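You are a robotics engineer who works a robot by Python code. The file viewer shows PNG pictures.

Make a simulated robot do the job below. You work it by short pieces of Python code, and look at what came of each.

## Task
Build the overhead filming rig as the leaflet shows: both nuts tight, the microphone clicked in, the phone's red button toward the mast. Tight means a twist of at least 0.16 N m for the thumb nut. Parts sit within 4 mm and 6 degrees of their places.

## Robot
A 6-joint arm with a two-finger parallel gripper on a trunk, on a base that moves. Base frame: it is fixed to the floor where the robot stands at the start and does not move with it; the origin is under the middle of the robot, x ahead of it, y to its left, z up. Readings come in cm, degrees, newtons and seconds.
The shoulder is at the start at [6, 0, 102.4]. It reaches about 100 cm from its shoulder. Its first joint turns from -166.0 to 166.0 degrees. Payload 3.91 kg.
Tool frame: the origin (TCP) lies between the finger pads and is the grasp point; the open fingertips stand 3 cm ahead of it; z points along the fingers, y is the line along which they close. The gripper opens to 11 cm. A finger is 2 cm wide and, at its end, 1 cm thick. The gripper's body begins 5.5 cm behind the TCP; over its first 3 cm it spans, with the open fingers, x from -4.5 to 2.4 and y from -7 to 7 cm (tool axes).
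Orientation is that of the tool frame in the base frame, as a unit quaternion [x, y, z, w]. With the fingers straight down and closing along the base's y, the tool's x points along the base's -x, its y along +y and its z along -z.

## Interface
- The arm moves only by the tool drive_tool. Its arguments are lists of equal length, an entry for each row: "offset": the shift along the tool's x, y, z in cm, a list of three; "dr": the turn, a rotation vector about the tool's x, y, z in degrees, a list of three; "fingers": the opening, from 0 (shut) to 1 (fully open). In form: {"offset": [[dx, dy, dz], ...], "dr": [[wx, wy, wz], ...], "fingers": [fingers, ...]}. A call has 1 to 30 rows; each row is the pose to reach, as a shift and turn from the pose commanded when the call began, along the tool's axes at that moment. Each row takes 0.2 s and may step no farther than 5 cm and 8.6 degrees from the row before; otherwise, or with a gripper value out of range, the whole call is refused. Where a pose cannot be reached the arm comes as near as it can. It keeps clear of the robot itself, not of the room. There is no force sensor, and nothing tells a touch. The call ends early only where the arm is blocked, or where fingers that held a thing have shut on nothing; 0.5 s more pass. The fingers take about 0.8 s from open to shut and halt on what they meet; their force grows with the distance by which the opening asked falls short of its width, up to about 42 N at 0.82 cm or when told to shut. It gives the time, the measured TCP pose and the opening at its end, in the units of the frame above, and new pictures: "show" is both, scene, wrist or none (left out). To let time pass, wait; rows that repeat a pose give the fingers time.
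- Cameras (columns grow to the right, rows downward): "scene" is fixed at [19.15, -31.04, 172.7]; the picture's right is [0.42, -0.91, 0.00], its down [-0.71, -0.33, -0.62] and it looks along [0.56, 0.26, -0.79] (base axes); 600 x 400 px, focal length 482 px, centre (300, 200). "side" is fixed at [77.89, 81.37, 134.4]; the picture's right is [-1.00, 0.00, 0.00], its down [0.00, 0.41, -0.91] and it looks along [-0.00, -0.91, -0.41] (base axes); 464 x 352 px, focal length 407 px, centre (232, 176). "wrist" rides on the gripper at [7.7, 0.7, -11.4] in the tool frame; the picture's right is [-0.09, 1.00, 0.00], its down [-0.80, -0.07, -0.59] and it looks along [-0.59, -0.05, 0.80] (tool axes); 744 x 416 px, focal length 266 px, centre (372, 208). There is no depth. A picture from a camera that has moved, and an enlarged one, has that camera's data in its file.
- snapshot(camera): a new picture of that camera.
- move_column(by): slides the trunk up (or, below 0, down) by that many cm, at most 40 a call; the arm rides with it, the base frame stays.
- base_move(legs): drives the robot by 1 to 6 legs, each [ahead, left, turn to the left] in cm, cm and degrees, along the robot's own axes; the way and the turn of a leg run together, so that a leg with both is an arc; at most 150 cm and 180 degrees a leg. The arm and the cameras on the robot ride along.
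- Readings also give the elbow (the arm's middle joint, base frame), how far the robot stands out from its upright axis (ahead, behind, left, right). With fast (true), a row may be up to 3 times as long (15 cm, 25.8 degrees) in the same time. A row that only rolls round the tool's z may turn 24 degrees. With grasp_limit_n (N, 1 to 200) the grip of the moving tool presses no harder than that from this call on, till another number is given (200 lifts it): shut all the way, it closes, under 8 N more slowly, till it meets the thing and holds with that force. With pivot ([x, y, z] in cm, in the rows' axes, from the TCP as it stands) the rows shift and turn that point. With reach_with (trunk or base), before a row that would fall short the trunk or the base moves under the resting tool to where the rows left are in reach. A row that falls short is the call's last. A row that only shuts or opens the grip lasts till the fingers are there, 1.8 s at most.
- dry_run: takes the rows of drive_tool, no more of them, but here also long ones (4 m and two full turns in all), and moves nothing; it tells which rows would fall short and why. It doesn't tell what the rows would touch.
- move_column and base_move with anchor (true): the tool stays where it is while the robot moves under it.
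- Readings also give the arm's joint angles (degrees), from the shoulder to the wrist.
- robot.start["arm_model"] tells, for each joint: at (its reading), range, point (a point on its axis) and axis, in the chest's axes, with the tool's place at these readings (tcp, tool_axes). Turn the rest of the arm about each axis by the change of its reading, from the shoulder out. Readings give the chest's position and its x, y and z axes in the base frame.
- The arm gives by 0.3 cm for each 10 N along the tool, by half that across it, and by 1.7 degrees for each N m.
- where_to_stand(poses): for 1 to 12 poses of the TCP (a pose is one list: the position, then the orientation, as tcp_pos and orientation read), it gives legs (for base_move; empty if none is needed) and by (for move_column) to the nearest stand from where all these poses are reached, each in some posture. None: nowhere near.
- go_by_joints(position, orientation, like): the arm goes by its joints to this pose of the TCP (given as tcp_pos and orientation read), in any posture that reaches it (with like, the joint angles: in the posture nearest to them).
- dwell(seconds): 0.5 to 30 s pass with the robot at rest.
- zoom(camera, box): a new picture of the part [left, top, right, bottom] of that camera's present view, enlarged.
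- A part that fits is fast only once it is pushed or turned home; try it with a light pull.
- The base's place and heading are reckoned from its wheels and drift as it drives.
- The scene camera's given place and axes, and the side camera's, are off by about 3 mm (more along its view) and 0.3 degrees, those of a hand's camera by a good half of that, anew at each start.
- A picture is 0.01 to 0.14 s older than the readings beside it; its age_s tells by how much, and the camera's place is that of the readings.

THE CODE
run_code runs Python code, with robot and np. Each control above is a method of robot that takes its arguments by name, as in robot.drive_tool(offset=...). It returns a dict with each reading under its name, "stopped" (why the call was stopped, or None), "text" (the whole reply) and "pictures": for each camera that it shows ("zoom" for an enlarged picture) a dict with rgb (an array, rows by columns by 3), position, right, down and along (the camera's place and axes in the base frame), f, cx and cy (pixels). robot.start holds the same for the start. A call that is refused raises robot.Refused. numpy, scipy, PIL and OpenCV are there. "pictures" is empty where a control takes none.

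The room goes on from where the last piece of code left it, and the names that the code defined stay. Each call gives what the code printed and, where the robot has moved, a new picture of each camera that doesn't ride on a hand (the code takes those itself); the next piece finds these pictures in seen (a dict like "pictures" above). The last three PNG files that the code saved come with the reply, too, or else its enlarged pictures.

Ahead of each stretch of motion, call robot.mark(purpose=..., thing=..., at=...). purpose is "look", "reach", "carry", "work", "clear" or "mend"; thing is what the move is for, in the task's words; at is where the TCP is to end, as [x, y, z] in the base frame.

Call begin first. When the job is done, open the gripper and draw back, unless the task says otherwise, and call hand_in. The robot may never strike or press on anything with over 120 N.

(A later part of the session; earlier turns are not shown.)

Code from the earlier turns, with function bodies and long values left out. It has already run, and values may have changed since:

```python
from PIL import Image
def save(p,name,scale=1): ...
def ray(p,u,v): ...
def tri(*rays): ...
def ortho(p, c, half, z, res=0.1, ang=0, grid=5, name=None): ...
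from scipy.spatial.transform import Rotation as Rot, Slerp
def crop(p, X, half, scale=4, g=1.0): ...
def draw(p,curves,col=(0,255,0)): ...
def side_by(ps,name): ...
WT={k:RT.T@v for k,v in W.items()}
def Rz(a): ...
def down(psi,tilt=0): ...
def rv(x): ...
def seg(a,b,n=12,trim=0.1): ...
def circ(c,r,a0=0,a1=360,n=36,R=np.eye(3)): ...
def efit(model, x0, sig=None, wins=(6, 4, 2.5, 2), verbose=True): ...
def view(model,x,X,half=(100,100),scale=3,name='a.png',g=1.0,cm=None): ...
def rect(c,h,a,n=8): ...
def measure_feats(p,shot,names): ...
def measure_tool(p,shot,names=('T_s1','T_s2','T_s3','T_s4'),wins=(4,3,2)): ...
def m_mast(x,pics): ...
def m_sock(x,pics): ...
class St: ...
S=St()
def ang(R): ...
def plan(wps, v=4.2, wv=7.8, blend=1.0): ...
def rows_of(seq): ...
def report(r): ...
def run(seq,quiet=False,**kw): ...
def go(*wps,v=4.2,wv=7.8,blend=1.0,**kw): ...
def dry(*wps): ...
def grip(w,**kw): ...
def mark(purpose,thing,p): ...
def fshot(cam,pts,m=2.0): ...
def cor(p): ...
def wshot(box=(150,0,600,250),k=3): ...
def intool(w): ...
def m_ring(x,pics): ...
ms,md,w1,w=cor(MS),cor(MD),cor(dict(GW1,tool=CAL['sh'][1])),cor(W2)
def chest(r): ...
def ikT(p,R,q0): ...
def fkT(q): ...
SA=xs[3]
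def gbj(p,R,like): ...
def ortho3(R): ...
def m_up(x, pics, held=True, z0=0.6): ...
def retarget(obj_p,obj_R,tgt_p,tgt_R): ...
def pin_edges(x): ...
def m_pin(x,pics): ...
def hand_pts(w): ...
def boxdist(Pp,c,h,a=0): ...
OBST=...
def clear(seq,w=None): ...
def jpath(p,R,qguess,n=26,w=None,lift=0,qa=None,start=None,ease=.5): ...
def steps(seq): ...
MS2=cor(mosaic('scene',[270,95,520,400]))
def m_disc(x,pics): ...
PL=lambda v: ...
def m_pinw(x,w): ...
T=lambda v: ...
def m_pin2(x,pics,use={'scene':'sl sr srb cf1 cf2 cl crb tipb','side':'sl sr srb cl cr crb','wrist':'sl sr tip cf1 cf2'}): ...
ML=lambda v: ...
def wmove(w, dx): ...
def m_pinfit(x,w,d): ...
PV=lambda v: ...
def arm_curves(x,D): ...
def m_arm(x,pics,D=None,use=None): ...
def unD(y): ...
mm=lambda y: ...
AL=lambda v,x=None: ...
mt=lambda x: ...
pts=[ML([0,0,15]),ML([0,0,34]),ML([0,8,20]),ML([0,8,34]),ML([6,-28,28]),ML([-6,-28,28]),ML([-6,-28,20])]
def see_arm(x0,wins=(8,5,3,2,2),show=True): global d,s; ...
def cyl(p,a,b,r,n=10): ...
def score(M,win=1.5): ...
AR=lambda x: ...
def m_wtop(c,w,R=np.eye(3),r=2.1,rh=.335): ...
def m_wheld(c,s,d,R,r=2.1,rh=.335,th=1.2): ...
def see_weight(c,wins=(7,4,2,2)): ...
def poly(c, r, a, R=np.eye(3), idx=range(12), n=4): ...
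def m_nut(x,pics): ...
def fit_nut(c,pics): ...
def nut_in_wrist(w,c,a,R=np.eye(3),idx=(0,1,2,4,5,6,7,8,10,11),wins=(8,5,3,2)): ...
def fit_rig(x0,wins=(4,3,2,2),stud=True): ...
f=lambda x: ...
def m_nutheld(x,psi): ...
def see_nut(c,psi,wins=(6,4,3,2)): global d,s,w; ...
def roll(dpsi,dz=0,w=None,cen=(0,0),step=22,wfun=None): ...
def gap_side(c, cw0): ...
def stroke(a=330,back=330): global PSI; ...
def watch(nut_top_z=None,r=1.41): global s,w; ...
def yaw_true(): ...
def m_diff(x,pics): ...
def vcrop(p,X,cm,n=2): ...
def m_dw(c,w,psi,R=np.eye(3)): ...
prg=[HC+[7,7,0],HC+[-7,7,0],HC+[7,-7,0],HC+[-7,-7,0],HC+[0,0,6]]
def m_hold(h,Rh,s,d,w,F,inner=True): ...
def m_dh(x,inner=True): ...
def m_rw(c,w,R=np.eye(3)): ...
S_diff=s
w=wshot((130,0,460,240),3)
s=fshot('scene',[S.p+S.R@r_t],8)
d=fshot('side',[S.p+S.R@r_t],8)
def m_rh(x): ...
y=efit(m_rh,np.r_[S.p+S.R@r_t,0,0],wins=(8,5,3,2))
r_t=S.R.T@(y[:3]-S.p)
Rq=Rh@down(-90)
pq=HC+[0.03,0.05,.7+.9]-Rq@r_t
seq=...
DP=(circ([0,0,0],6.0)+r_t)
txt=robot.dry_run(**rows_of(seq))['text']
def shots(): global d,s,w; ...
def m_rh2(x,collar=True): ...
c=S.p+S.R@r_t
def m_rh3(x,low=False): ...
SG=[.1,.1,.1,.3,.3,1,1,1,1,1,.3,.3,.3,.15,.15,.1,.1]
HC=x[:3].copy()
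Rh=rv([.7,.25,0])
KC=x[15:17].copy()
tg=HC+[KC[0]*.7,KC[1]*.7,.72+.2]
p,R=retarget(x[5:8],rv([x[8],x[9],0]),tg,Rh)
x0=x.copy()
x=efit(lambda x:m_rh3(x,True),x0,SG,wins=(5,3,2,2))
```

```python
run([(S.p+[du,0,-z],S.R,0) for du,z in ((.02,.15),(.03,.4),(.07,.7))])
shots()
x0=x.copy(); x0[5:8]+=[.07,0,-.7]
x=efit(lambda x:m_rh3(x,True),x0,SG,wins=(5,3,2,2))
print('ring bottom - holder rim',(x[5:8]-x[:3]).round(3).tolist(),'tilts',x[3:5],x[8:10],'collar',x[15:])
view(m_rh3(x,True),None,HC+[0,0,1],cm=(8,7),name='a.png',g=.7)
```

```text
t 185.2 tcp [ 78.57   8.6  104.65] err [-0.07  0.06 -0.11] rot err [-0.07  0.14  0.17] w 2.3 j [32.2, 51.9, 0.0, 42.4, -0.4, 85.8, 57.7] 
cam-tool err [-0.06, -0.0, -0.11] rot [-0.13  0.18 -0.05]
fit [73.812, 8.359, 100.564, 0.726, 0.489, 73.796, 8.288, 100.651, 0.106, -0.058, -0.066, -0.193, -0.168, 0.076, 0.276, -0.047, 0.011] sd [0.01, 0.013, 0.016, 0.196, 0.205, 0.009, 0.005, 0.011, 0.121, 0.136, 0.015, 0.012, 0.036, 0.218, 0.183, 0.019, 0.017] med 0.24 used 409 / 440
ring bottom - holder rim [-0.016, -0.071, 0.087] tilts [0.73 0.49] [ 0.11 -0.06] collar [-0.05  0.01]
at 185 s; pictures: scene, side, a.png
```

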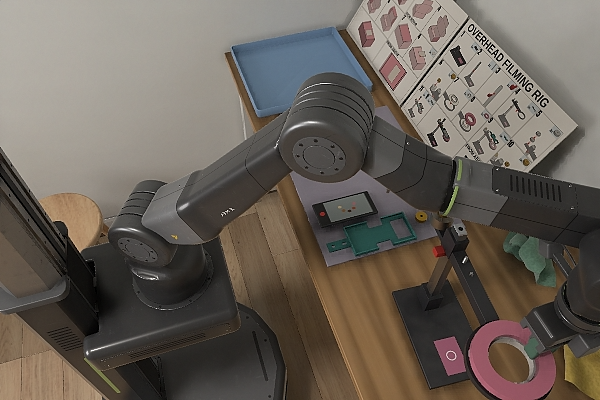

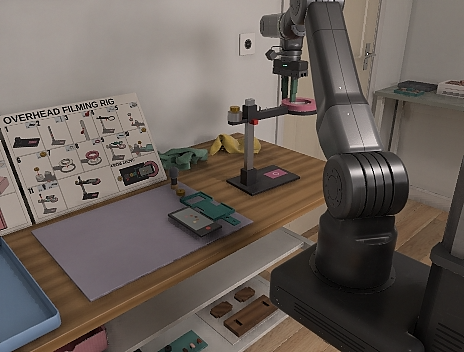

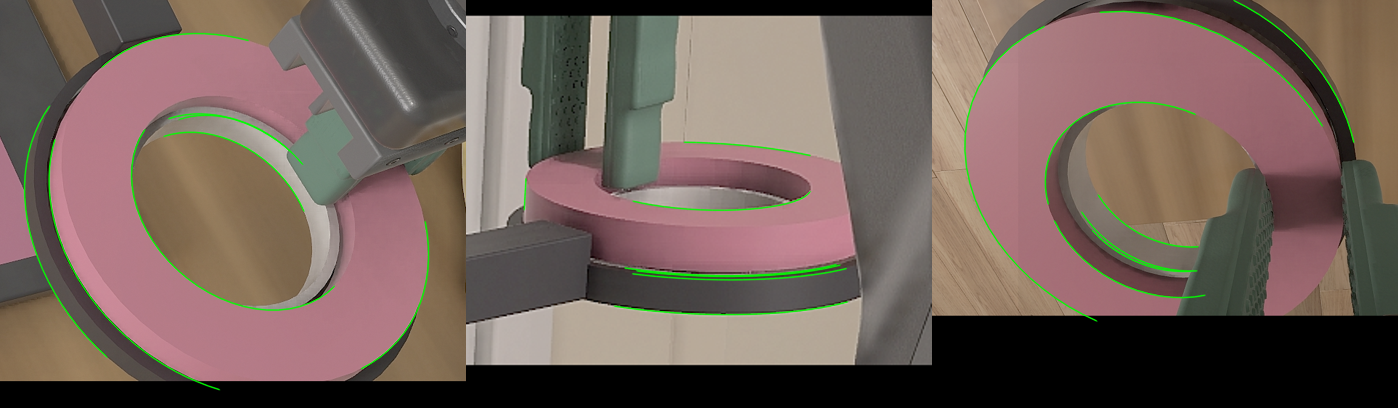

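```python
run([(S.p+[0,.06,-z],S.R,0) for z in (0.02,.18,.36)])
shots()
x0=x.copy(); x0[5:8]+=[0,.06,-.33]
x=efit(lambda x:m_rh3(x,True),x0,SG,wins=(5,3,2,2))
print('ring bottom - holder rim',(x[5:8]-x[:3]).round(3).tolist(),'tilts',x[3:5],x[8:10],'collar',x[15:])
view(m_rh3(x,True),None,HC+[0,0,1],cm=(8,7),name='a.png',g=.7)
cc=np.array([71,48.5,79.]); cp=[cc+[11,5,0],cc+[-12,5,0],cc+[11,-5,0],cc+[-12,-5,0]]
sc_=fshot('scene',cp,1); dc_=fshot('side',cp,1)
a=ortho(sc_,(70.5,48.5),(11.5,5),78.96,res=.025,grid=0); b=ortho(dc_,(70.5,48.5),(11.5,5),78.96,res=.025,grid=0); c=ortho(w1,(70.5,48.5),(11.5,5),78.96,res=.025,grid=0)
Image.fromarray(np.hstack([a,b,c])).save('b.png')
```

```text
t 186.1 tcp [ 78.59   8.7  104.4 ] err [-0.05  0.11 -0.  ] rot err [-0.07  0.14  0.17] w 2.3 j [32.1, 51.9, 0.0, 42.9, -0.4, 85.4, 57.8] 
cam-tool err [-0.16, 0.07, -0.05] rot [-0.09  0.13  0.05]
fit [73.799, 8.36, 100.564, 0.764, 0.402, 73.773, 8.422, 100.412, 0.225, 0.075, -0.085, -0.123, -0.041, 0.121, 0.303, -0.05, 0.007] sd [0.009, 0.013, 0.017, 0.194, 0.213, 0.011, 0.006, 0.013, 0.133, 0.156, 0.016, 0.012, 0.037, 0.191, 0.194, 0.019, 0.017] med 0.24 used 380 / 440
ring bottom - holder rim [-0.026, 0.062, -0.152] tilts [0.76 0.4 ] [0.23 0.07] collar [-0.05  0.01]
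at 186 s; pictures: scene, side, a.png, b.png
```

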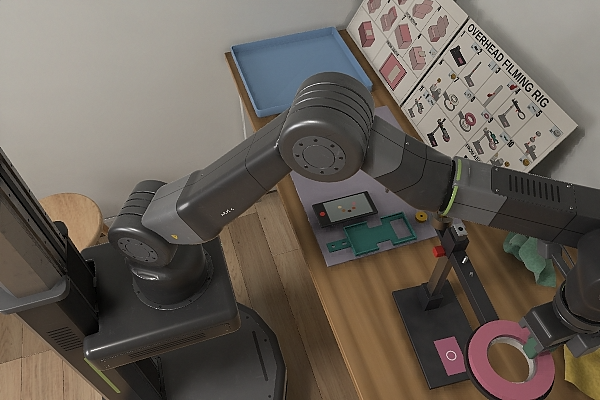

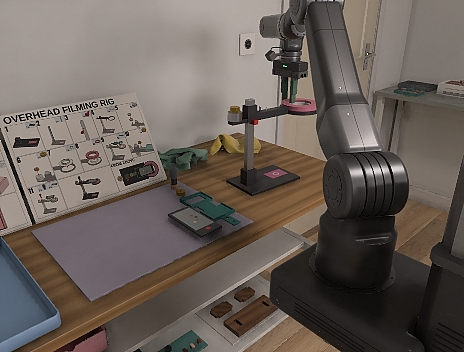

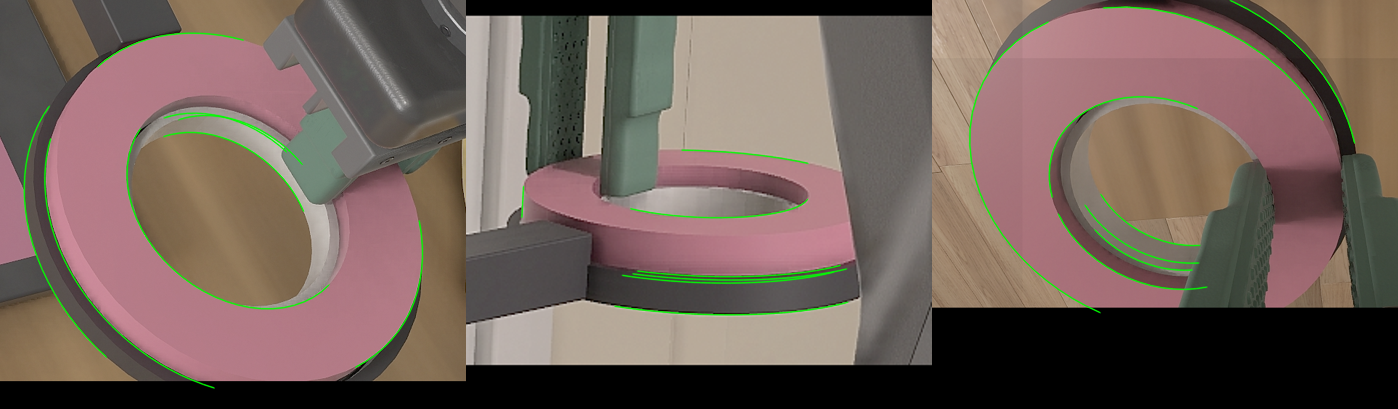

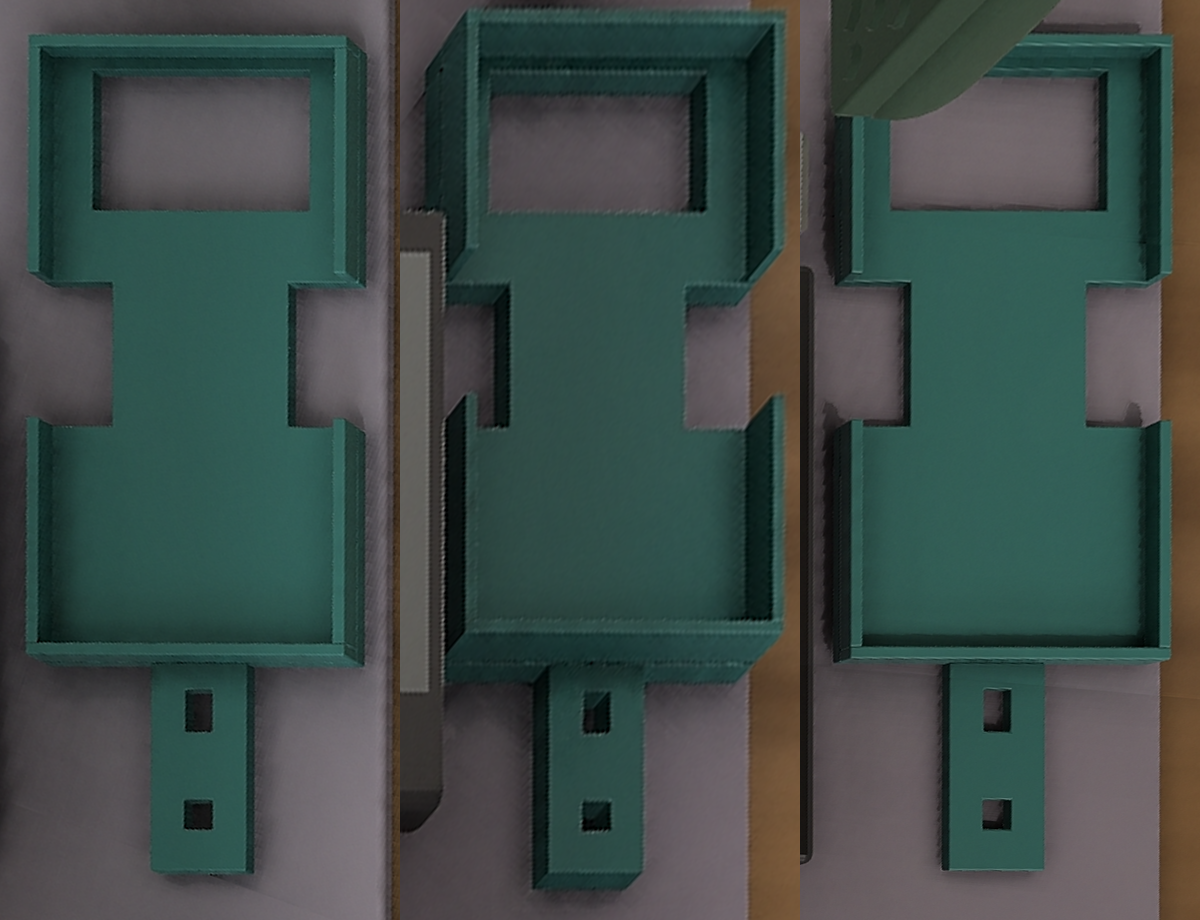

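```python
def cr_curves(x):
    c=np.array(x[:3]); R=rv([x[4],x[5],0])@Rz(x[3]); L=lambda a,b,n=10,t=.12:seg(c+R@np.array(a,float),c+R@np.array(b,float),n,t); E={}
    def rc(nm,x0,x1,hw,z,n):
        K=[[x0,hw,z],[x1,hw,z],[x1,-hw,z],[x0,-hw,z]]
        for i,k in enumerate('lfrn'): E[nm+k]=L(K[i],K[(i+1)%4],n,.22 if n<6 else .1)
    rc('h',-.36,.36,.36,.4,4); rc('s',2.08,3.12,.36,.4,4); rc('t',-1.38,3.8,1.2,.4,10); rc('tb',-1.38,3.8,1.2,0,10); rc('w',15.1,18.55,2.7,.4,10); rc('n',9.7,13.3,2.2,.4,8)
    rc('a',3.8,9.7,3.95,.9,12); rc('b',13.3,19.2,3.95,.9,12); rc('ab',3.8,9.7,3.95,0,12); rc('bb',13.3,19.2,3.95,0,12); rc('ai',4.1,9.7,3.65,.9,12); rc('bi',13.3,18.9,3.65,.9,12)
    return E
def m_cr(x,pics,use): 
    E=cr_curves(x); return [(p,E[k]) for p in pics for k in use[p['cam']].split()]
UC={'scene':'hl hf hr hn sl sf sr sn tl wl wr wn nl al bl bf abr bbr','side':'hl hr hn sl sr sn tr wl wn nr ar br bf'}
xcr=efit(lambda x:m_cr(np.r_[x,0,0],[sc_,dc_],UC),[61.64,48.56,78.56,-.15],wins=(3,2,2)); xcr=np.r_[xcr,0,0]
run([(S.p+[0,-.03,-.12],S.R,0)],quiet=True)
mark('clear','ring light',S.p+[0,0,3])
grip(3.2)
Rc=down(xcr[3]); pc=AL([11.15,0,3.1],xcr)+[.08,-.05,0]
seq=plan([(S.p+[0,0,2.5],None,3.2,2.5),((66,20,108),down(-65),4.5),((64,40,101),down(-20),5.4),(pc+[-1,-1,6],Rc,5.4),(pc+[0,0,1.5],Rc,None,2.5)])
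clear(seq[2:]); print(len(seq))
mark('reach','cradle',pc)
run(seq)
w=wshot((240,0,510,240),3); w['ws']=1.5
UCW={'wrist':'ail air ain al ar wn wl wr'}
x=efit(lambda x:m_cr(np.r_[x,0,0],[w],UCW),xcr[:4],[1,1,.2,1],wins=(5,3,2,2)); print('seen-known',x-xcr[:4])
save(draw(w,[c for _,c in m_cr(np.r_[x,0,0],[w],UCW)]),'a.png',.7)
s=fshot('scene',pts,3); d=fshot('side',pts,3)
save(crop(s,HC,(300,230),1),'b.png'); save(d,'c.png',1.5)
```

```text
fit [61.649, 48.565, 78.515, -0.153] sd [0.011, 0.01, 0.008, 0.05] med 0.44 used 238 / 238
t 187.6 tcp [ 78.55   8.62 104.19] err [-0.09  0.05 -0.09] rot err [0.08 0.2  0.17] w 3.17 j [32.1, 52.1, 0.0, 42.7, -0.4, 85.5, 57.7] 
clearance {'mast': (5.7, 5), 'table': (1.6, 16), 'mic': (10.1, 16), 'leaf': (18.8, 16), 'leaf2': (22.6, 16), 'tray': (41.3, 16), 'arm': (2.5, 1), 'sleeve': (5.3, 5), 'stud': (3.0, 11), 'ring': (3.2, 0)}
19
t 192.6 tcp [72.78 48.55 83.28] err [-0.09  0.07  0.17] rot err [-0.26  0.01 -0.14] w 5.39 j [-6.8, 47.4, 0.0, 95.0, -0.3, 37.5, 7.4] 
cam-tool err [-0.11, 0.06, 0.01] rot [-0.13 -0.06 -0.26]
fit [61.709, 48.512, 78.565, -0.014] sd [0.007, 0.012, 0.019, 0.071] med 0.29 used 87 / 90
seen-known [ 0.06 -0.05  0.05  0.14]
at 193 s; pictures: scene, side, a.png, b.png, c.png
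```

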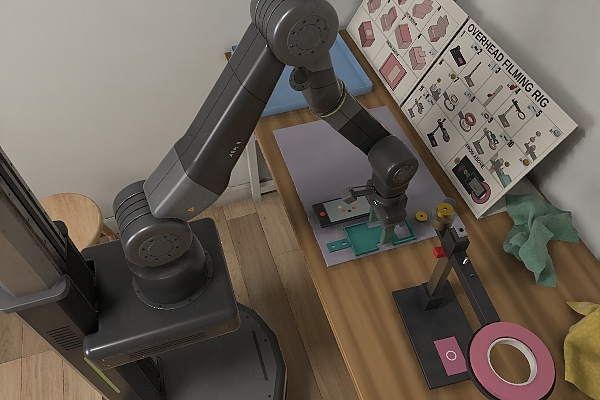

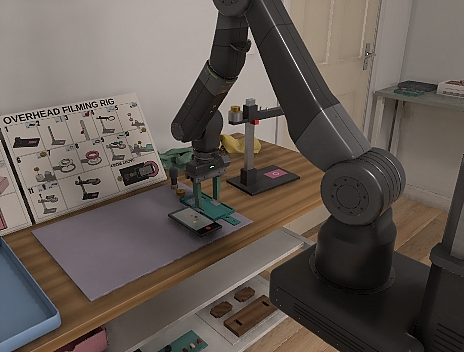

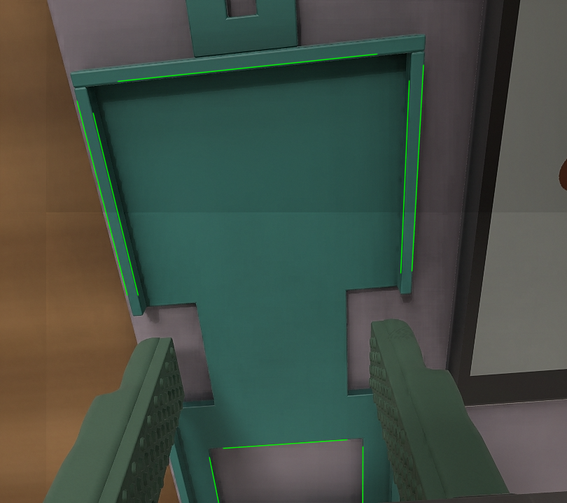

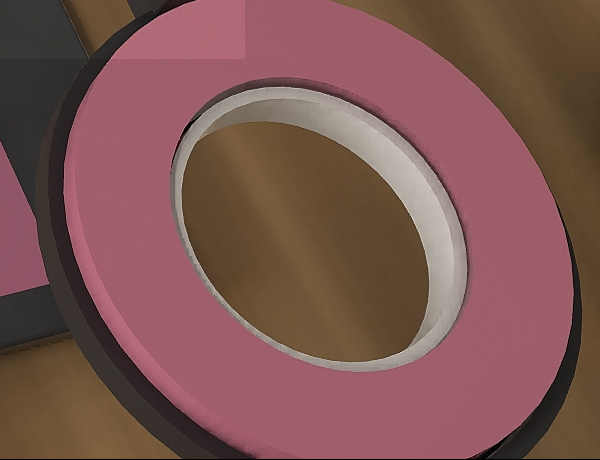

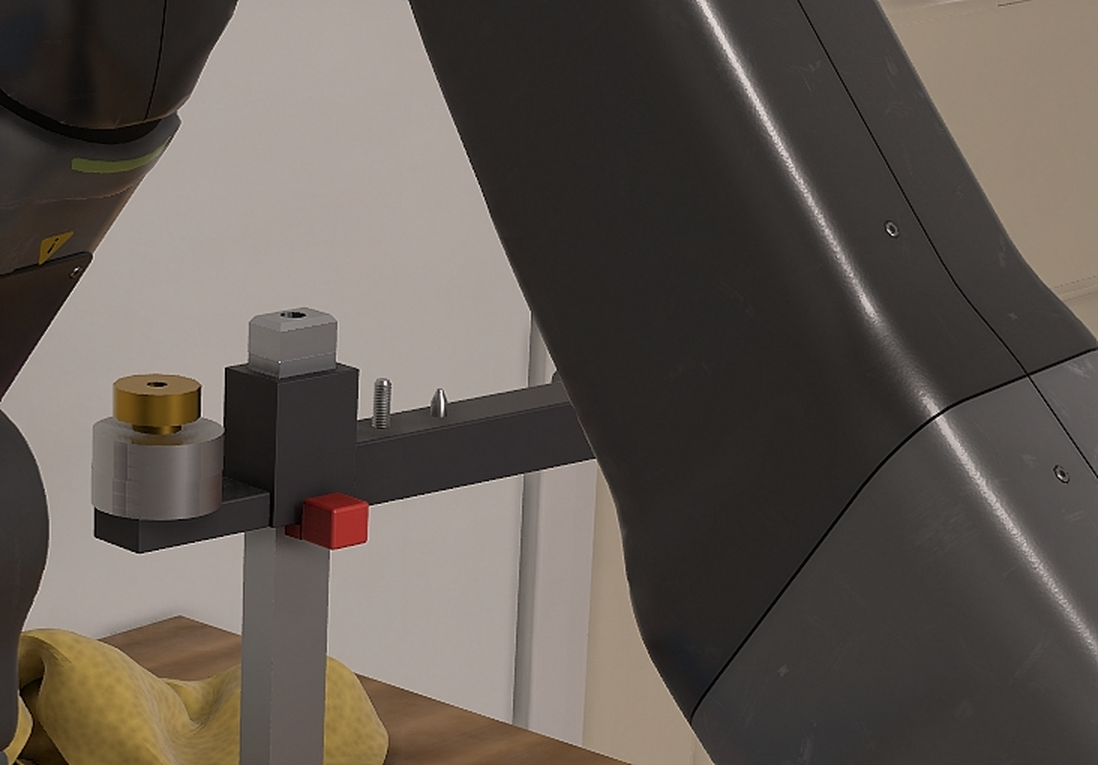

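```python
U5={'scene':'so1 so2 so3 b+ b- be bb-','side':'so0 so1 b- teb tb- sv2 sv0'}
def m_rig(x):
    R=AR(x); M=m_arm(x[:6],[s,d],use=U5)+[(s,circ(AL([0,-21.03,0],x),6.5,120,225,30,R))]+cyl(d,AL([0,-4,3.1],x),AL([0,-4,3.7],x),.29,8)
    t=AL([x[7],-21.03+x[8],x[6]],x)
    return M+[(s,circ(t,6.0,-60,110,30,R)),(s,circ(t,3.67,130,290,30,R)),(s,circ(AL([0,0,6.5],x),.405,n=24,R=R))]
y=efit(m_rig,[75.76,29.15,99.66,-5.1,1.0,0.2,2.17,0,0],[.1,.2,.05,1,.5,.3,.5,.03,.03],wins=(8,5,3,2,2)); xr_=y[:6].copy()
xcw=x.copy()
pc2=AL([11.15,0,3.04],np.r_[xcw,0,0]); print(pc2)
run([(pc2+[0,0,z],Rc,5.4) for z in (.8,.25,0)])
grip(0)
mark('carry','cradle',AL([0,-15.15,5.2],xr_))
run([(S.p+[0,0,z],S.R,0) for z in (.4,1.2,2.2,3.0)])
w=wshot((240,0,510,240),3); w['ws']=1.5
x=efit(lambda x:m_cr(x,[w],UCW),np.r_[xcw+[0,0,3,0],0,0],[1,1,.2,1,1,1],wins=(5,3,2,2)); c_t=S.R.T@(x[:3]-S.p); print(c_t)
sc_=fshot('scene',cp,3); dc_=fshot('side',cp,4)
UC2={'scene':'hl hf hr hn sl sf sr sn tl al abr bbr','side':'hl hr hn sl sr sn tr ar abn bbl abl'}
y=efit(lambda x:m_cr(x,[sc_,dc_],UC2),xcr+[0,0,3,0,0,0],wins=(6,4,2,2))
view(m_cr(y,[sc_,dc_],UC2),None,AL([9,0,0],y),cm=(11,7),name='a.png')
```

```text
fit [75.7, 29.151, 99.681, -4.666, 0.918, 0.036, 2.168, -0.085, 0.067] sd [0.013, 0.016, 0.012, 0.063, 0.123, 0.149, 0.084, 0.042, 0.02] med 0.26 used 270 / 290
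[72.86 48.51 81.6 ]
t 193.5 tcp [72.64 48.38 81.64] err [-0.22 -0.13  0.04] rot err [-0.26  0.01 -0.14] w 5.42 j [-6.6, 49.2, 0.0, 95.3, -0.3, 35.4, 7.2] 
t 194.7 tcp [72.66 48.41 81.64] err [-0.2  -0.1   0.04] rot err [-0.15  0.06 -0.25] w 4.24 j [-6.7, 49.2, 0.0, 95.2, -0.2, 35.6, 7.2] 
t 195.8 tcp [72.63 48.43 84.58] err [-0.22 -0.08 -0.02] rot err [-0.1  -0.05 -0.25] w 4.24 j [-6.7, 45.7, 0.0, 94.9, -0.2, 39.5, 7.2] 
cam-tool err [-0.12, -0.1, -0.03] rot [-0.11  0.06 -0.36]
fit [61.738, 48.546, 81.731, -0.222, 0.259, 0.492] sd [0.007, 0.016, 0.039, 0.112, 0.694, 0.173] med 0.33 used 77 / 90
[11.12  0.01  2.87]
fit [61.616, 48.423, 81.419, -0.08, 1.064, 0.048] sd [0.018, 0.011, 0.012, 0.086, 0.318, 0.086] med 0.47 used 156 / 160
at 196 s; pictures: scene, side, a.png
```

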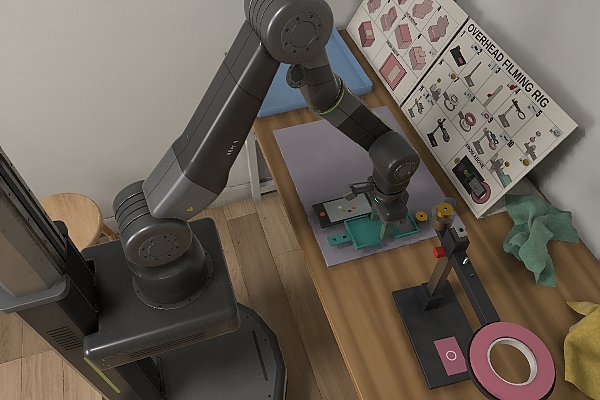

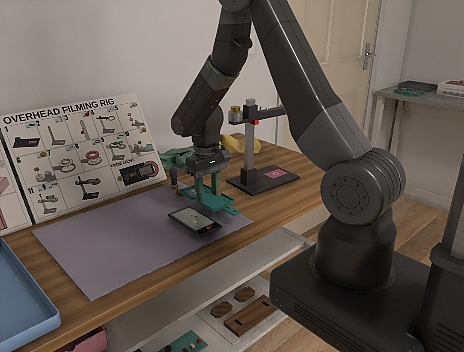

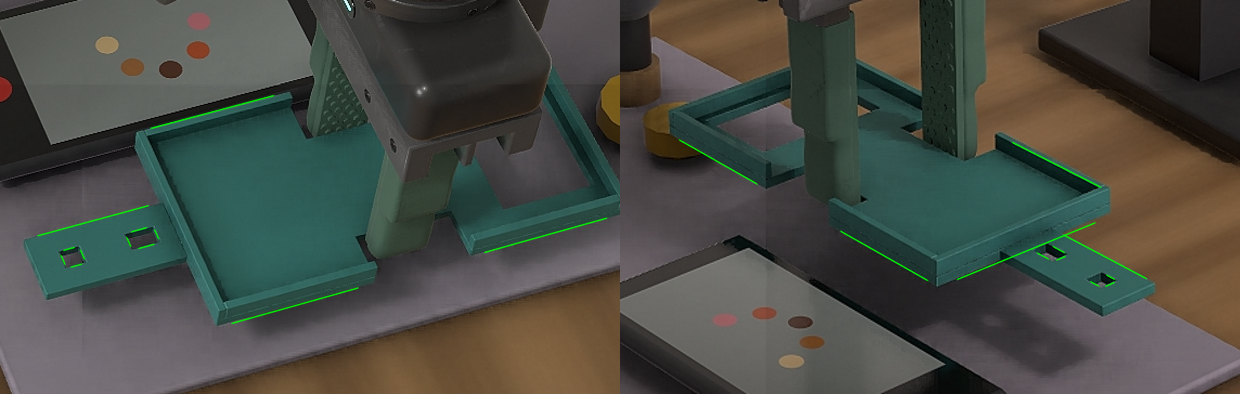

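```python
c_t=np.array([11.12,0,3.05]); Rr=AR(xr_); ax=Rr[:,2]
Rq=Rr@down(-90); tip2=AL([0,-4,3.85],xr_); pq=tip2+[0.08,0.12,.7]-Rq@c_t
seq=plan([(S.p+[-2,0,4],None,None,3),((64,44,105),down(-5),None),((66,26,112),down(-50),None),(pq+[0,-1,4],Rq,None),(pq+[0,-.3,1.2],Rq,None,2.5),(pq,Rq,None,1.2)],v=3.8,wv=7)
DP=np.vstack([seg([12.5,sy*1.2,3.1],[7.3,sy*1.2,3.1],6,0) for sy in(1,-1)]+[seg([7.3,sy*4,3.1],[-8.1,sy*4,3.1],16,0) for sy in(1,.5,0,-.5,-1)])
for k in ('mast','stud','arm','sleeve','mic'):
    c,h,a_=OBST[k]; print(k,np.round([boxdist(p+DP@R.T,np.array(c),np.array(h),a_) for p,R,_ in seq],1).min())
run(seq)
pcr=[ML([0,2,20]),ML([0,2,27]),ML([6,-26,25]),ML([-7,-26,20]),ML([-7,-14,20]),ML([5,-8,26])]
def shots():
    global w,s,d
    s=fshot('scene',pcr,1.5); d=fshot('side',pcr,1.5)
shots()
x0=np.r_[S.p+S.R@c_t-[.08,.12,0],xr_[3]-90,xr_[4:6]]
UC3={'scene':'hl hf hr hn sl sf sr sn tl tn tbr an abr bbr bbf wr wl','side':'tl tn tbr tbn abr bbr al abn'}
view(m_cr(x0,[s],UC3),None,AL([7,0,0],x0),cm=(11,12),name='a.png',g=.7)
view(m_cr(x0,[d],UC3),None,AL([7,0,0],x0),cm=(10,4),name='b.png',g=.7)
```

```text
mast 0.8
stud 0.8
arm 2.1
sleeve 1.0
mic 6.8
t 201.7 tcp [ 74.49  14.11 106.96] err [-0.06  0.02 -0.08] rot err [ 0.16 -0.13 -0.02] w 4.24 j [30.3, 41.8, 0.0, 56.6, 1.0, 82.1, 64.3]
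at 202 s; pictures: scene, side, a.png, b.png
```

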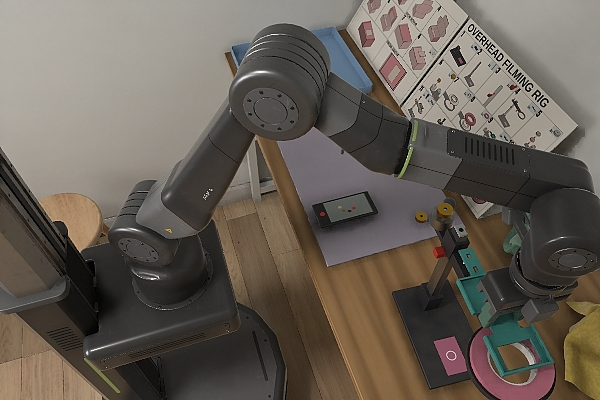

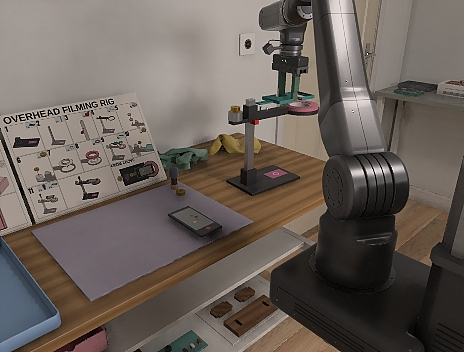

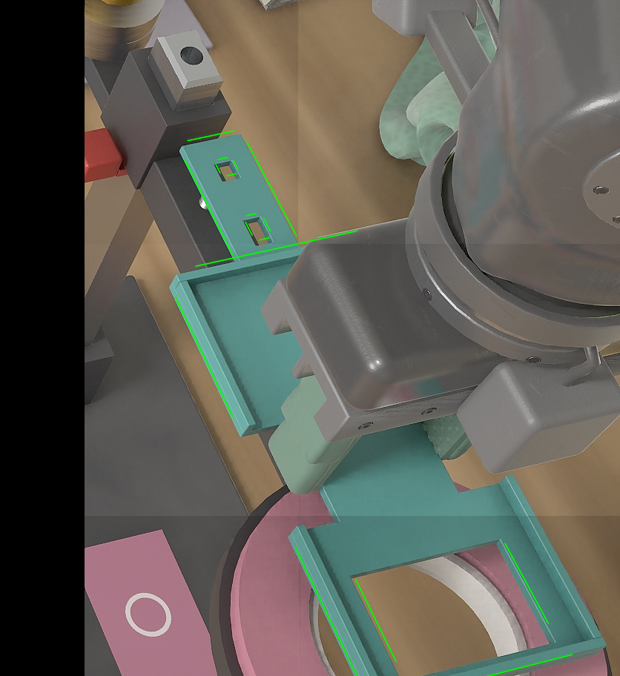

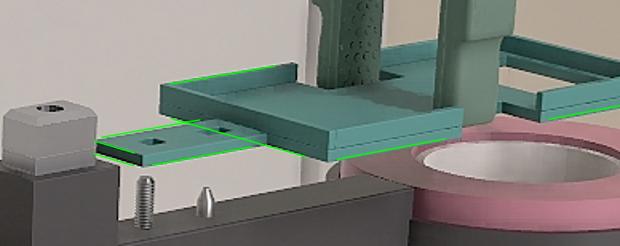

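```python
U6={'scene':'so1 so2 sb- bb-','side':'so0 so1 b- bb- sv2 sv0'}
def m_rig2(x):
    R=AR(x); return m_arm(x,[s,d],use=U6)+[(s,circ(AL([0,-21.03,0],x),6.5,120,225,30,R)),(s,circ(AL([0,0,6.5],x),.405,n=24,R=R)),(d,circ(AL([0,-21.03,0],x),6.5,105,170,24,R))]+cyl(d,AL([0,-4,3.1],x),AL([0,-4,3.6],x),.29,8)
UC3={'scene':'hl hf hr hn sl sf sr sn tl tn tbr an abr bbr wr wl wn bl','side':'tl tbr tbn abr bbr al bl'}
def see_cr(x0,wins=(6,4,2,2)):
    global xr_
    xr_=efit(m_rig2,xr_,wins=(3,2,2)); x=efit(lambda x:m_cr(x,[s,d],UC3),x0,wins=wins); Rr=AR(xr_)
    print('hole - stud tip',(Rr.T@(x[:3]-AL([0,-4,3.85],xr_))).round(3).tolist(),'yaw',x[3]+90-xr_[3],'tilt',x[4:]-xr_[4:])
    view(m_cr(x,[s,d],UC3)+m_rig2(xr_),None,AL([1,0,-.5],x),cm=(4,3.3),name='a.png',g=.7); return x
x=see_cr(x0+[0,-.1,0,0,0,0])
p,R=retarget(x[:3],AR(x),AL([0,-4,3.85+.2],xr_),AR(xr_)@Rz(-90))
print(p-S.p,Rot.from_matrix(R@S.R.T).as_rotvec(degrees=True))
assert np.linalg.norm((p-S.p)[:2])<.5 and ang(R@S.R.T)<2.5
run([(p+[0,0,.2],R,0),(p,R,0)]); shots()
x=see_cr(np.r_[AL([0,-4,3.85+.2],xr_),xr_[3]-90,xr_[4:6]])
```

```text
fit [75.72, 29.184, 99.692, -4.589, 1.157, -0.215] sd [0.017, 0.013, 0.02, 0.061, 0.099, 0.163] med 0.26 used 185 / 210
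fit [75.301, 24.933, 104.162, -94.683, 0.979, -0.515] sd [0.015, 0.01, 0.015, 0.066, 0.085, 0.139] med 0.47 used 215 / 218
hole - stud tip [-0.067, -0.178, 0.707] yaw -0.09412236424021536 tilt [-0.18 -0.3 ]
[ 0.12  0.17 -0.53] [0.18 0.3  0.1 ]
t 202.4 tcp [ 74.72  14.39 106.46] err [ 0.05  0.12 -0.05] rot err [ 0.11  0.14 -0.01] w 4.24 j [29.9, 42.3, 0.0, 56.6, 0.9, 82.1, 64.6] 
fit [75.731, 29.182, 99.696, -4.617, 1.129, -0.343] sd [0.018, 0.012, 0.019, 0.061, 0.1, 0.173] med 0.28 used 198 / 210
fit [75.48, 25.257, 103.715, -94.65, 1.223, 0.03] sd [0.015, 0.008, 0.016, 0.064, 0.078, 0.126] med 0.3 used 209 / 218
hole - stud tip [0.084, 0.149, 0.247] yaw -0.03224524602214007 tilt [0.09 0.37]
at 202 s; pictures: scene, side, a.png
```

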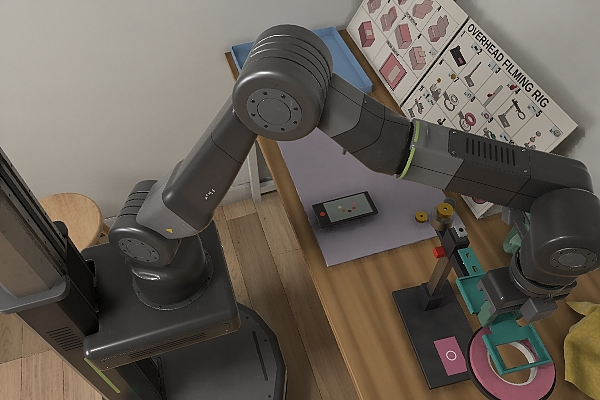

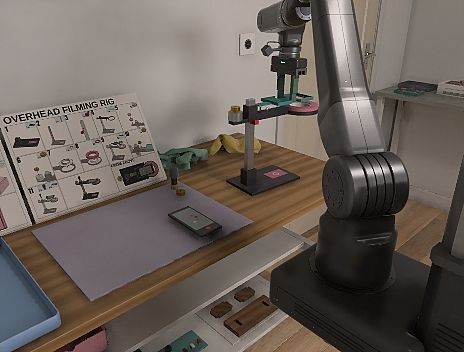

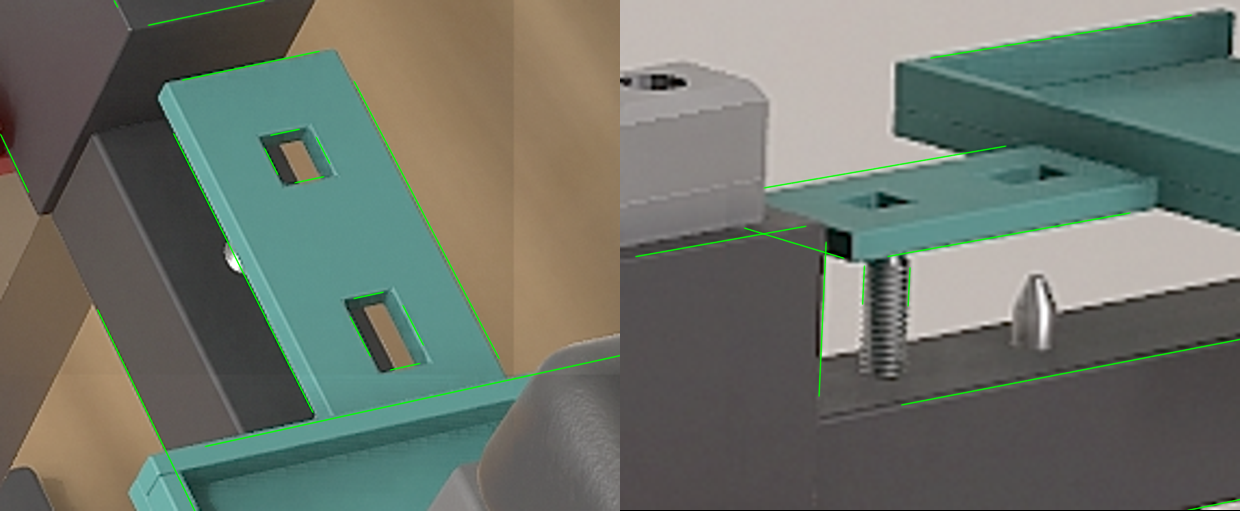

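```python
Rr=AR(xr_); ax=Rr[:,2]
def cr_off(x): return AR(xr_).T@(x[:3]-AL([0,-4,3.85],xr_))
o=cr_off(x); dl=Rr@np.array([-o[0]*.85,-o[1]*.85,-.1])
run([(S.p+dl,S.R,0)]); shots(); x=see_cr(x+np.r_[dl,0,0,0],wins=(4,3,2)); o=cr_off(x)
if abs(o[:2]).max()<.08:
    c=Rr@np.array([-o[0]*.7,-o[1]*.7,0])
    run([(S.p+c-ax*z,S.R,0) for z in (.15,.35,.55)]); shots(); x=see_cr(x+np.r_[c-ax*.55,0,0,0],wins=(6,3,2)); o=cr_off(x)
```

```text
t 202.9 tcp [ 74.53  14.17 106.32] err [-0.06  0.02 -0.08] rot err [ 0.26  0.2  -0.12] w 4.24 j [30.1, 42.4, 0.0, 56.6, 0.9, 82.0, 64.5] 
fit [75.717, 29.185, 99.692, -4.583, 1.176, -0.158] sd [0.017, 0.013, 0.018, 0.06, 0.097, 0.172] med 0.24 used 186 / 210
fit [75.416, 25.169, 103.559, -94.636, 1.217, -0.004] sd [0.014, 0.008, 0.014, 0.059, 0.075, 0.124] med 0.27 used 207 / 218
hole - stud tip [0.025, 0.054, 0.099] yaw -0.05361980262199317 tilt [0.04 0.15]
t 203.8 tcp [ 74.51  14.05 105.9 ] err [-0.06 -0.07  0.05] rot err [ 0.26  0.2  -0.12] w 4.24 j [30.1, 42.6, 0.0, 57.1, 0.9, 81.3, 64.4] 
fit [75.718, 29.185, 99.694, -4.584, 1.162, -0.216] sd [0.017, 0.013, 0.018, 0.059, 0.096, 0.158] med 0.25 used 179 / 210
fit [75.396, 25.07, 103.064, -94.662, 1.228, 0.007] sd [0.013, 0.007, 0.014, 0.057, 0.075, 0.121] med 0.25 used 206 / 218
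hole - stud tip [0.015, -0.057, -0.396] yaw -0.07772444116809751 tilt [0.07 0.22]
at 204 s; pictures: scene, side, a.png
```

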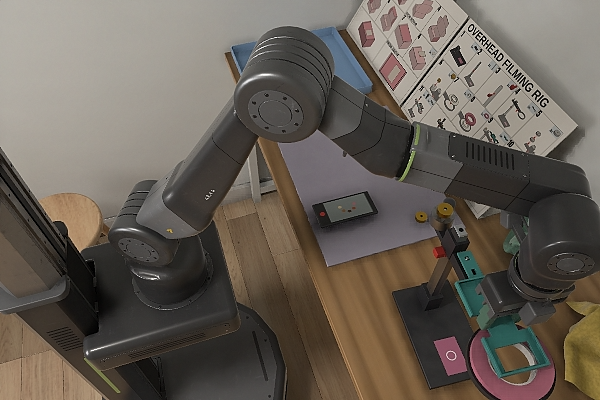

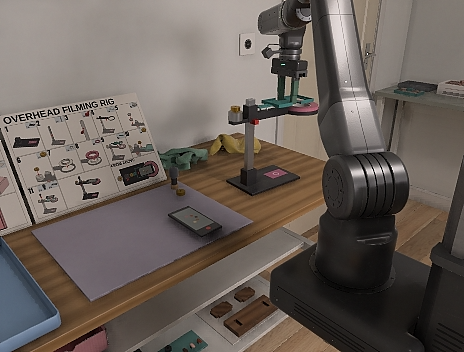

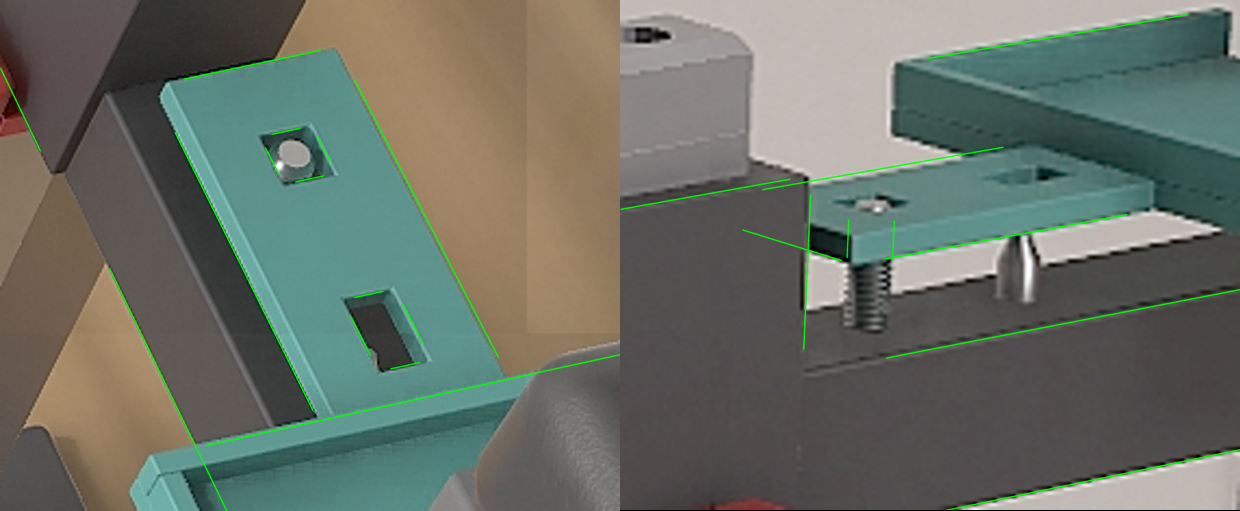

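```python
c=Rr@np.array([0,.04,0])
run([(S.p+c-ax*z,S.R,0) for z in (.3,.65,1.0,1.22)]); shots(); x=see_cr(x+np.r_[c-ax*1.22,0,0,0],wins=(6,3,2)); o=cr_off(x)
X=np.array([87,48.5,82]); sn=fshot('scene',[X],7); dn=fshot('side',[X],7)
xn2=fit_nut(WT['nut2'],[sn,dn])
q1=vcrop(MS2,[89,47.6,82.5],(3.5,5)); q2=vcrop(dn,[89,47.6,82.5],(3.5,5)); side_by([q1,q2],'b.png')
view(m_nut(xn2,[sn,dn]),None,xn2[:3],cm=(5,2.5),name='c.png')
```

```text
t 204.8 tcp [ 74.33  14.24 104.6 ] err [-0.25  0.06 -0.03] rot err [ 0.07  0.04 -0.22] w 4.24 j [30.2, 43.0, 0.0, 58.3, 0.9, 79.6, 64.4] 
fit [75.703, 29.175, 99.698, -4.522, 1.254, -0.155] sd [0.018, 0.014, 0.025, 0.066, 0.117, 0.182] med 0.28 used 179 / 210
fit [75.334, 25.079, 101.879, -94.768, 1.158, -0.019] sd [0.012, 0.008, 0.014, 0.056, 0.076, 0.109] med 0.24 used 207 / 218
hole - stud tip [-0.042, -0.063, -1.579] yaw -0.24608346077877652 tilt [-0.1   0.14]
(np.float64(0.08398437492268004), array([84.31, 49.5 , 79.93,  5.55,  1.41]))
at 205 s; pictures: scene, side, a.png, b.png, c.png
```

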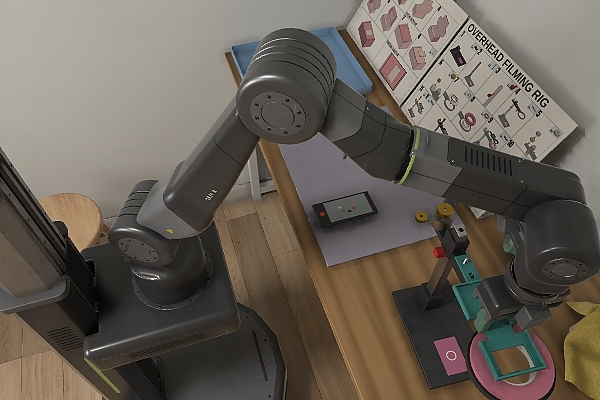

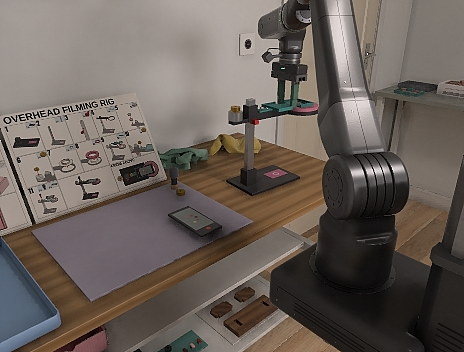

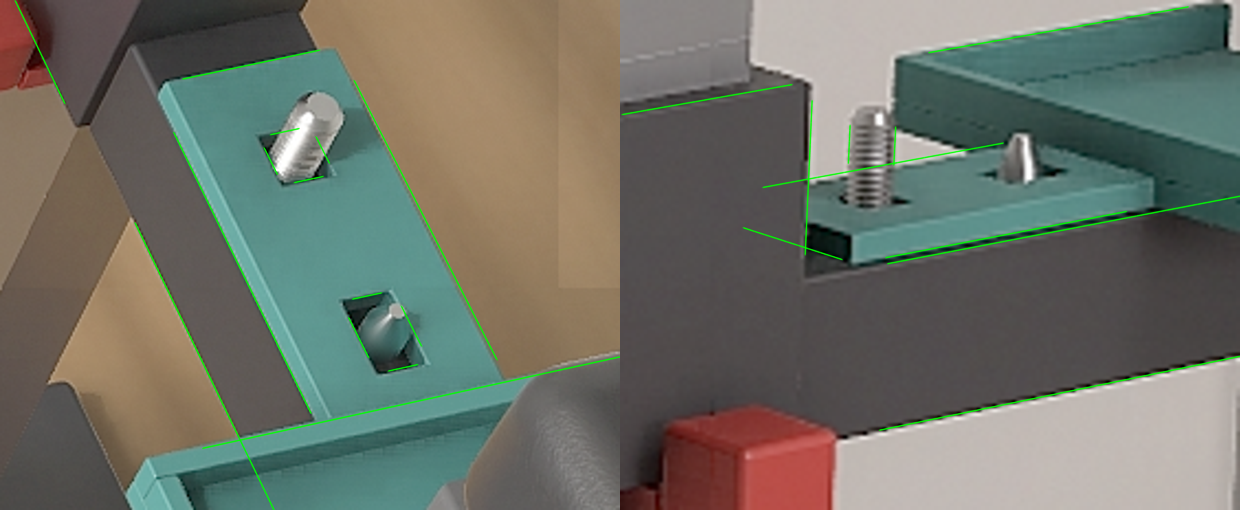

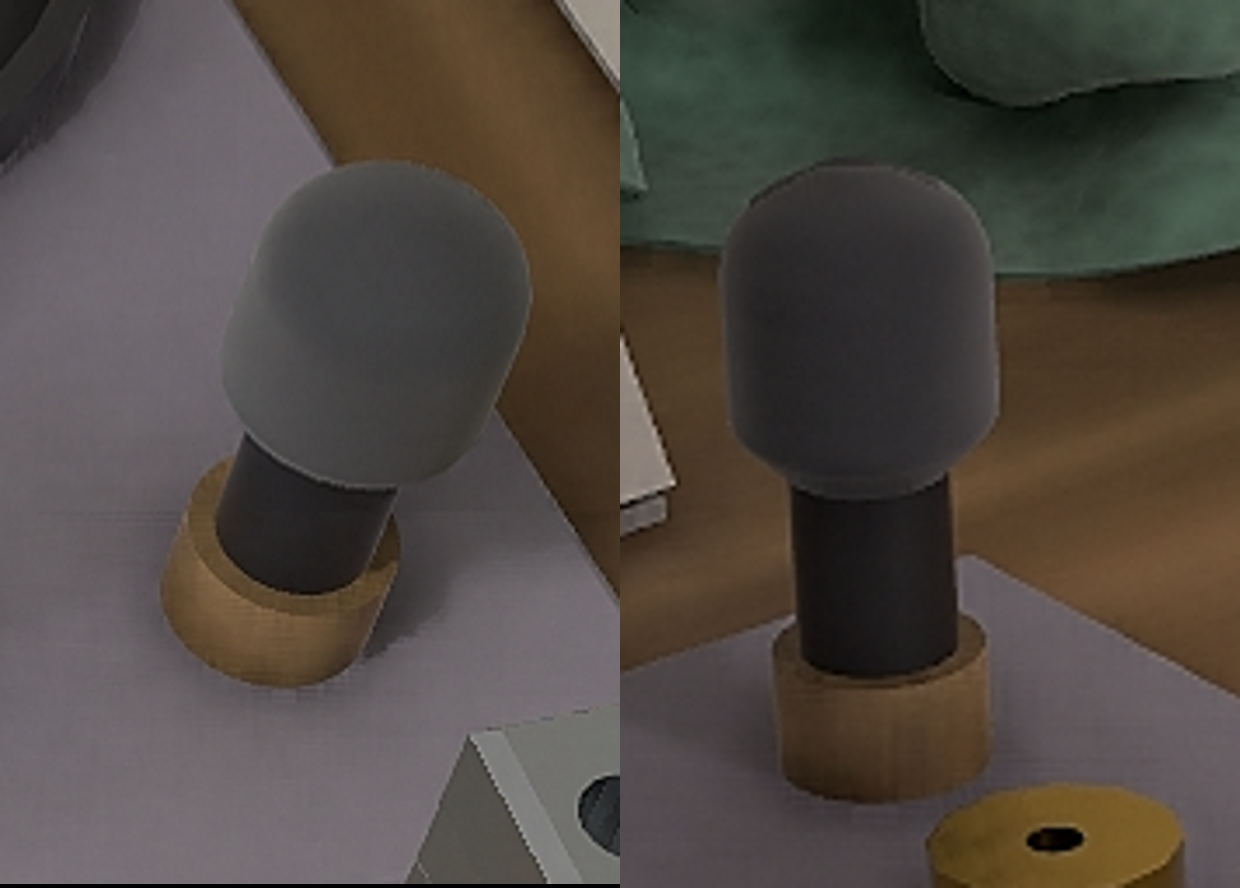

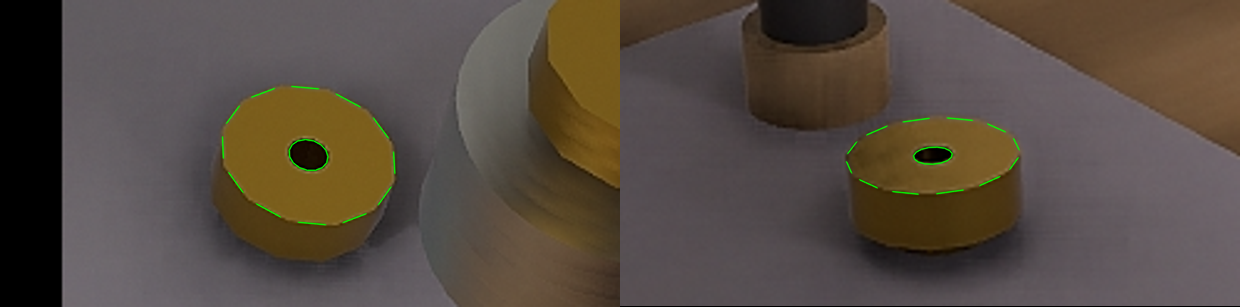

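```python
c=tri(ray(q1,305,528),ray(q2,879-620,642))[0]; print(c)
def m_mic(x,pics): 
    a=np.array([x[0],x[1],x[2]]); Z=np.array([0,0,1.]); M=[]
    for p in pics:
        M+=cyl(p,a+.1*Z,a+(1.3 if p['cam']=='scene' else 1.9)*Z,x[3],10)+cyl(p,a+3.5*Z,a+4.8*Z,x[4],10)
        az=np.degrees(np.arctan2(*(p['position']-a)[[1,0]])); M+=[(p,circ(a,x[3],az-70,az+70,14))]
    return M
xmic=efit(lambda x:m_mic(x,[MS2,dn]),[*c,.9,1.5],wins=(4,3,2))
o_,d_=ray(q2,858-620,166); t=((xmic[:2]-o_[:2])@d_[:2])/(d_[:2]@d_[:2]); print('top',o_+t*d_)
for row in (262,405,470): 
    o_,d_=ray(q2,858-620,row); t=((xmic[:2]-o_[:2])@d_[:2])/(d_[:2]@d_[:2]); print(row,(o_+t*d_)[2]-xmic[2])
def fing2d(psi_rel,w,e):
    pts_=[]
    for s_ in (1,-1):
        for tt in np.linspace(-1,1,21):
            for rr in np.linspace(w/2,w/2+1,11): pts_.append([s_*rr,tt-e,0])
    return np.array(pts_)@Rz(psi_rel).T
for e in (0,.45,.55,.62):
    print(e,[[round(boxdist(fing2d(a,w_,e),np.array([0,4,0]),np.array([1.35,1.73,1])),2) for a in (30,45,50)] for w_ in (2.7,3.2)])
```

```text
[89.77 48.02 79.96]
fit [89.678, 48.031, 79.942, 0.891, 1.492] sd [0.01, 0.009, 0.018, 0.009, 0.01] med 0.25 used 108 / 108
top [89.63 47.96 85.78]
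262 4.687648028816568
405 2.9565445749557853
470 2.163318150868122
0 [[np.float64(0.29), np.float64(0.0), np.float64(0.0)], [np.float64(0.29), np.float64(0.0), np.float64(0.0)]]
0.45 [[np.float64(0.74), np.float64(0.22), np.float64(0.12)], [np.float64(0.74), np.float64(0.11), np.float64(0.0)]]
0.55 [[np.float64(0.84), np.float64(0.29), np.float64(0.18)], [np.float64(0.84), np.float64(0.2), np.float64(0.0)]]
0.62 [[np.float64(0.91), np.float64(0.34), np.float64(0.23)], [np.float64(0.91), np.float64(0.27), np.float64(0.05)]]
at 205 s; pictures: none, as the robot has not moved
```

```python
OBST['mic']=([89.68,48.03,82.1],[1.5,1.5,3.6],0); OBST['cradle']=(ML([0,-15.5,23]),[4,7.7,.5],SA)
E2=0.58; psi=xn2[3]-30; Rn=down(psi); pn=np.r_[xn2[:2],79.95+1.93]-Rn@[E2,0,0]+[.08,-.03,0]
run([(S.p+[0,.03,-.07],S.R,0)],quiet=True)
mark('clear','cradle',S.p+[0,0,6])
grip(5.2)
seq=plan([(S.p+[0,0,3],None,5.2,2.5),(S.p+[0,4,7.5],None,4.5),((77,42,112),down(-45),4.0),(pn+[-1,0,10],Rn,4.0),(pn+[0,0,1.8],Rn,None,2.8)])
clear(seq[2:]); print(len(seq))
mark('reach','thumb nut',pn)
run(seq)
w=wshot((310,90,434,210),6); w['ws']=3
x,t=nut_in_wrist(w,xn2[:3],psi,wins=(10,6,3,2))
shots()
xr_=efit(m_rig2,xr_,wins=(3,2,2)); xcp=efit(lambda x:m_cr(x,[s],{'scene':'tl tn an wr wl wn bl al nl'}),np.r_[AL([0,-4,2.2],xr_),xr_[3]-90,xr_[4:6]],[1,1,.01,1,.05,.05],wins=(4,3,2))
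print(AR(xr_).T@(xcp[:3]-AL([0,-4,2.2],xr_)),xcp[3]+90-xr_[3]); save(s,'b.png',.8)
```

```text
t 205.8 tcp [ 74.43  14.04 104.52] err [-0.16 -0.18 -0.04] rot err [ 0.02 -0.07 -0.23] w 5.18 j [30.2, 43.0, 0.0, 58.5, 0.9, 79.3, 64.4] 
clearance {'mast': (2.9, 4), 'table': (2.1, 17), 'mic': (1.8, 17), 'leaf': (7.0, 17), 'leaf2': (9.1, 17), 'tray': (40.2, 17), 'arm': (4.9, 0), 'sleeve': (4.6, 4), 'stud': (3.3, 8), 'ring': (5.8, 0), 'cradle': (4.0, 0)}
20
t 210.9 tcp [84.71 49.31 83.5 ] err [-0.22  0.08 -0.18] rot err [-0.18  0.31  0.02] w 3.96 j [-6.0, 56.6, 0.0, 71.4, -0.1, 52.1, 30.4] 
cam-tool err [-0.17, -0.06, -0.08] rot [-0.05  0.11 -0.01]
fit [84.436, 49.55, 80.06, -24.105] sd [0.021, 0.014, 0.051, 1.691] med 0.01 used 66 / 66
nut top in tool [0.57 0.09 3.62]
fit [75.694, 29.274, 99.825, -3.979, 2.417, -0.288] sd [0.015, 0.016, 0.017, 0.08, 0.158, 0.159] med 0.28 used 140 / 210
fit [75.195, 24.966, 102.142, -95.154, 0.326, -0.316] sd [0.046, 0.032, 0.072, 0.112, 0.2, 0.127] med 0.26 used 94 / 94
[-0.19 -0.23  0.3 ] -1.1742694877037319
at 211 s; pictures: scene, side, a.png, b.png
```

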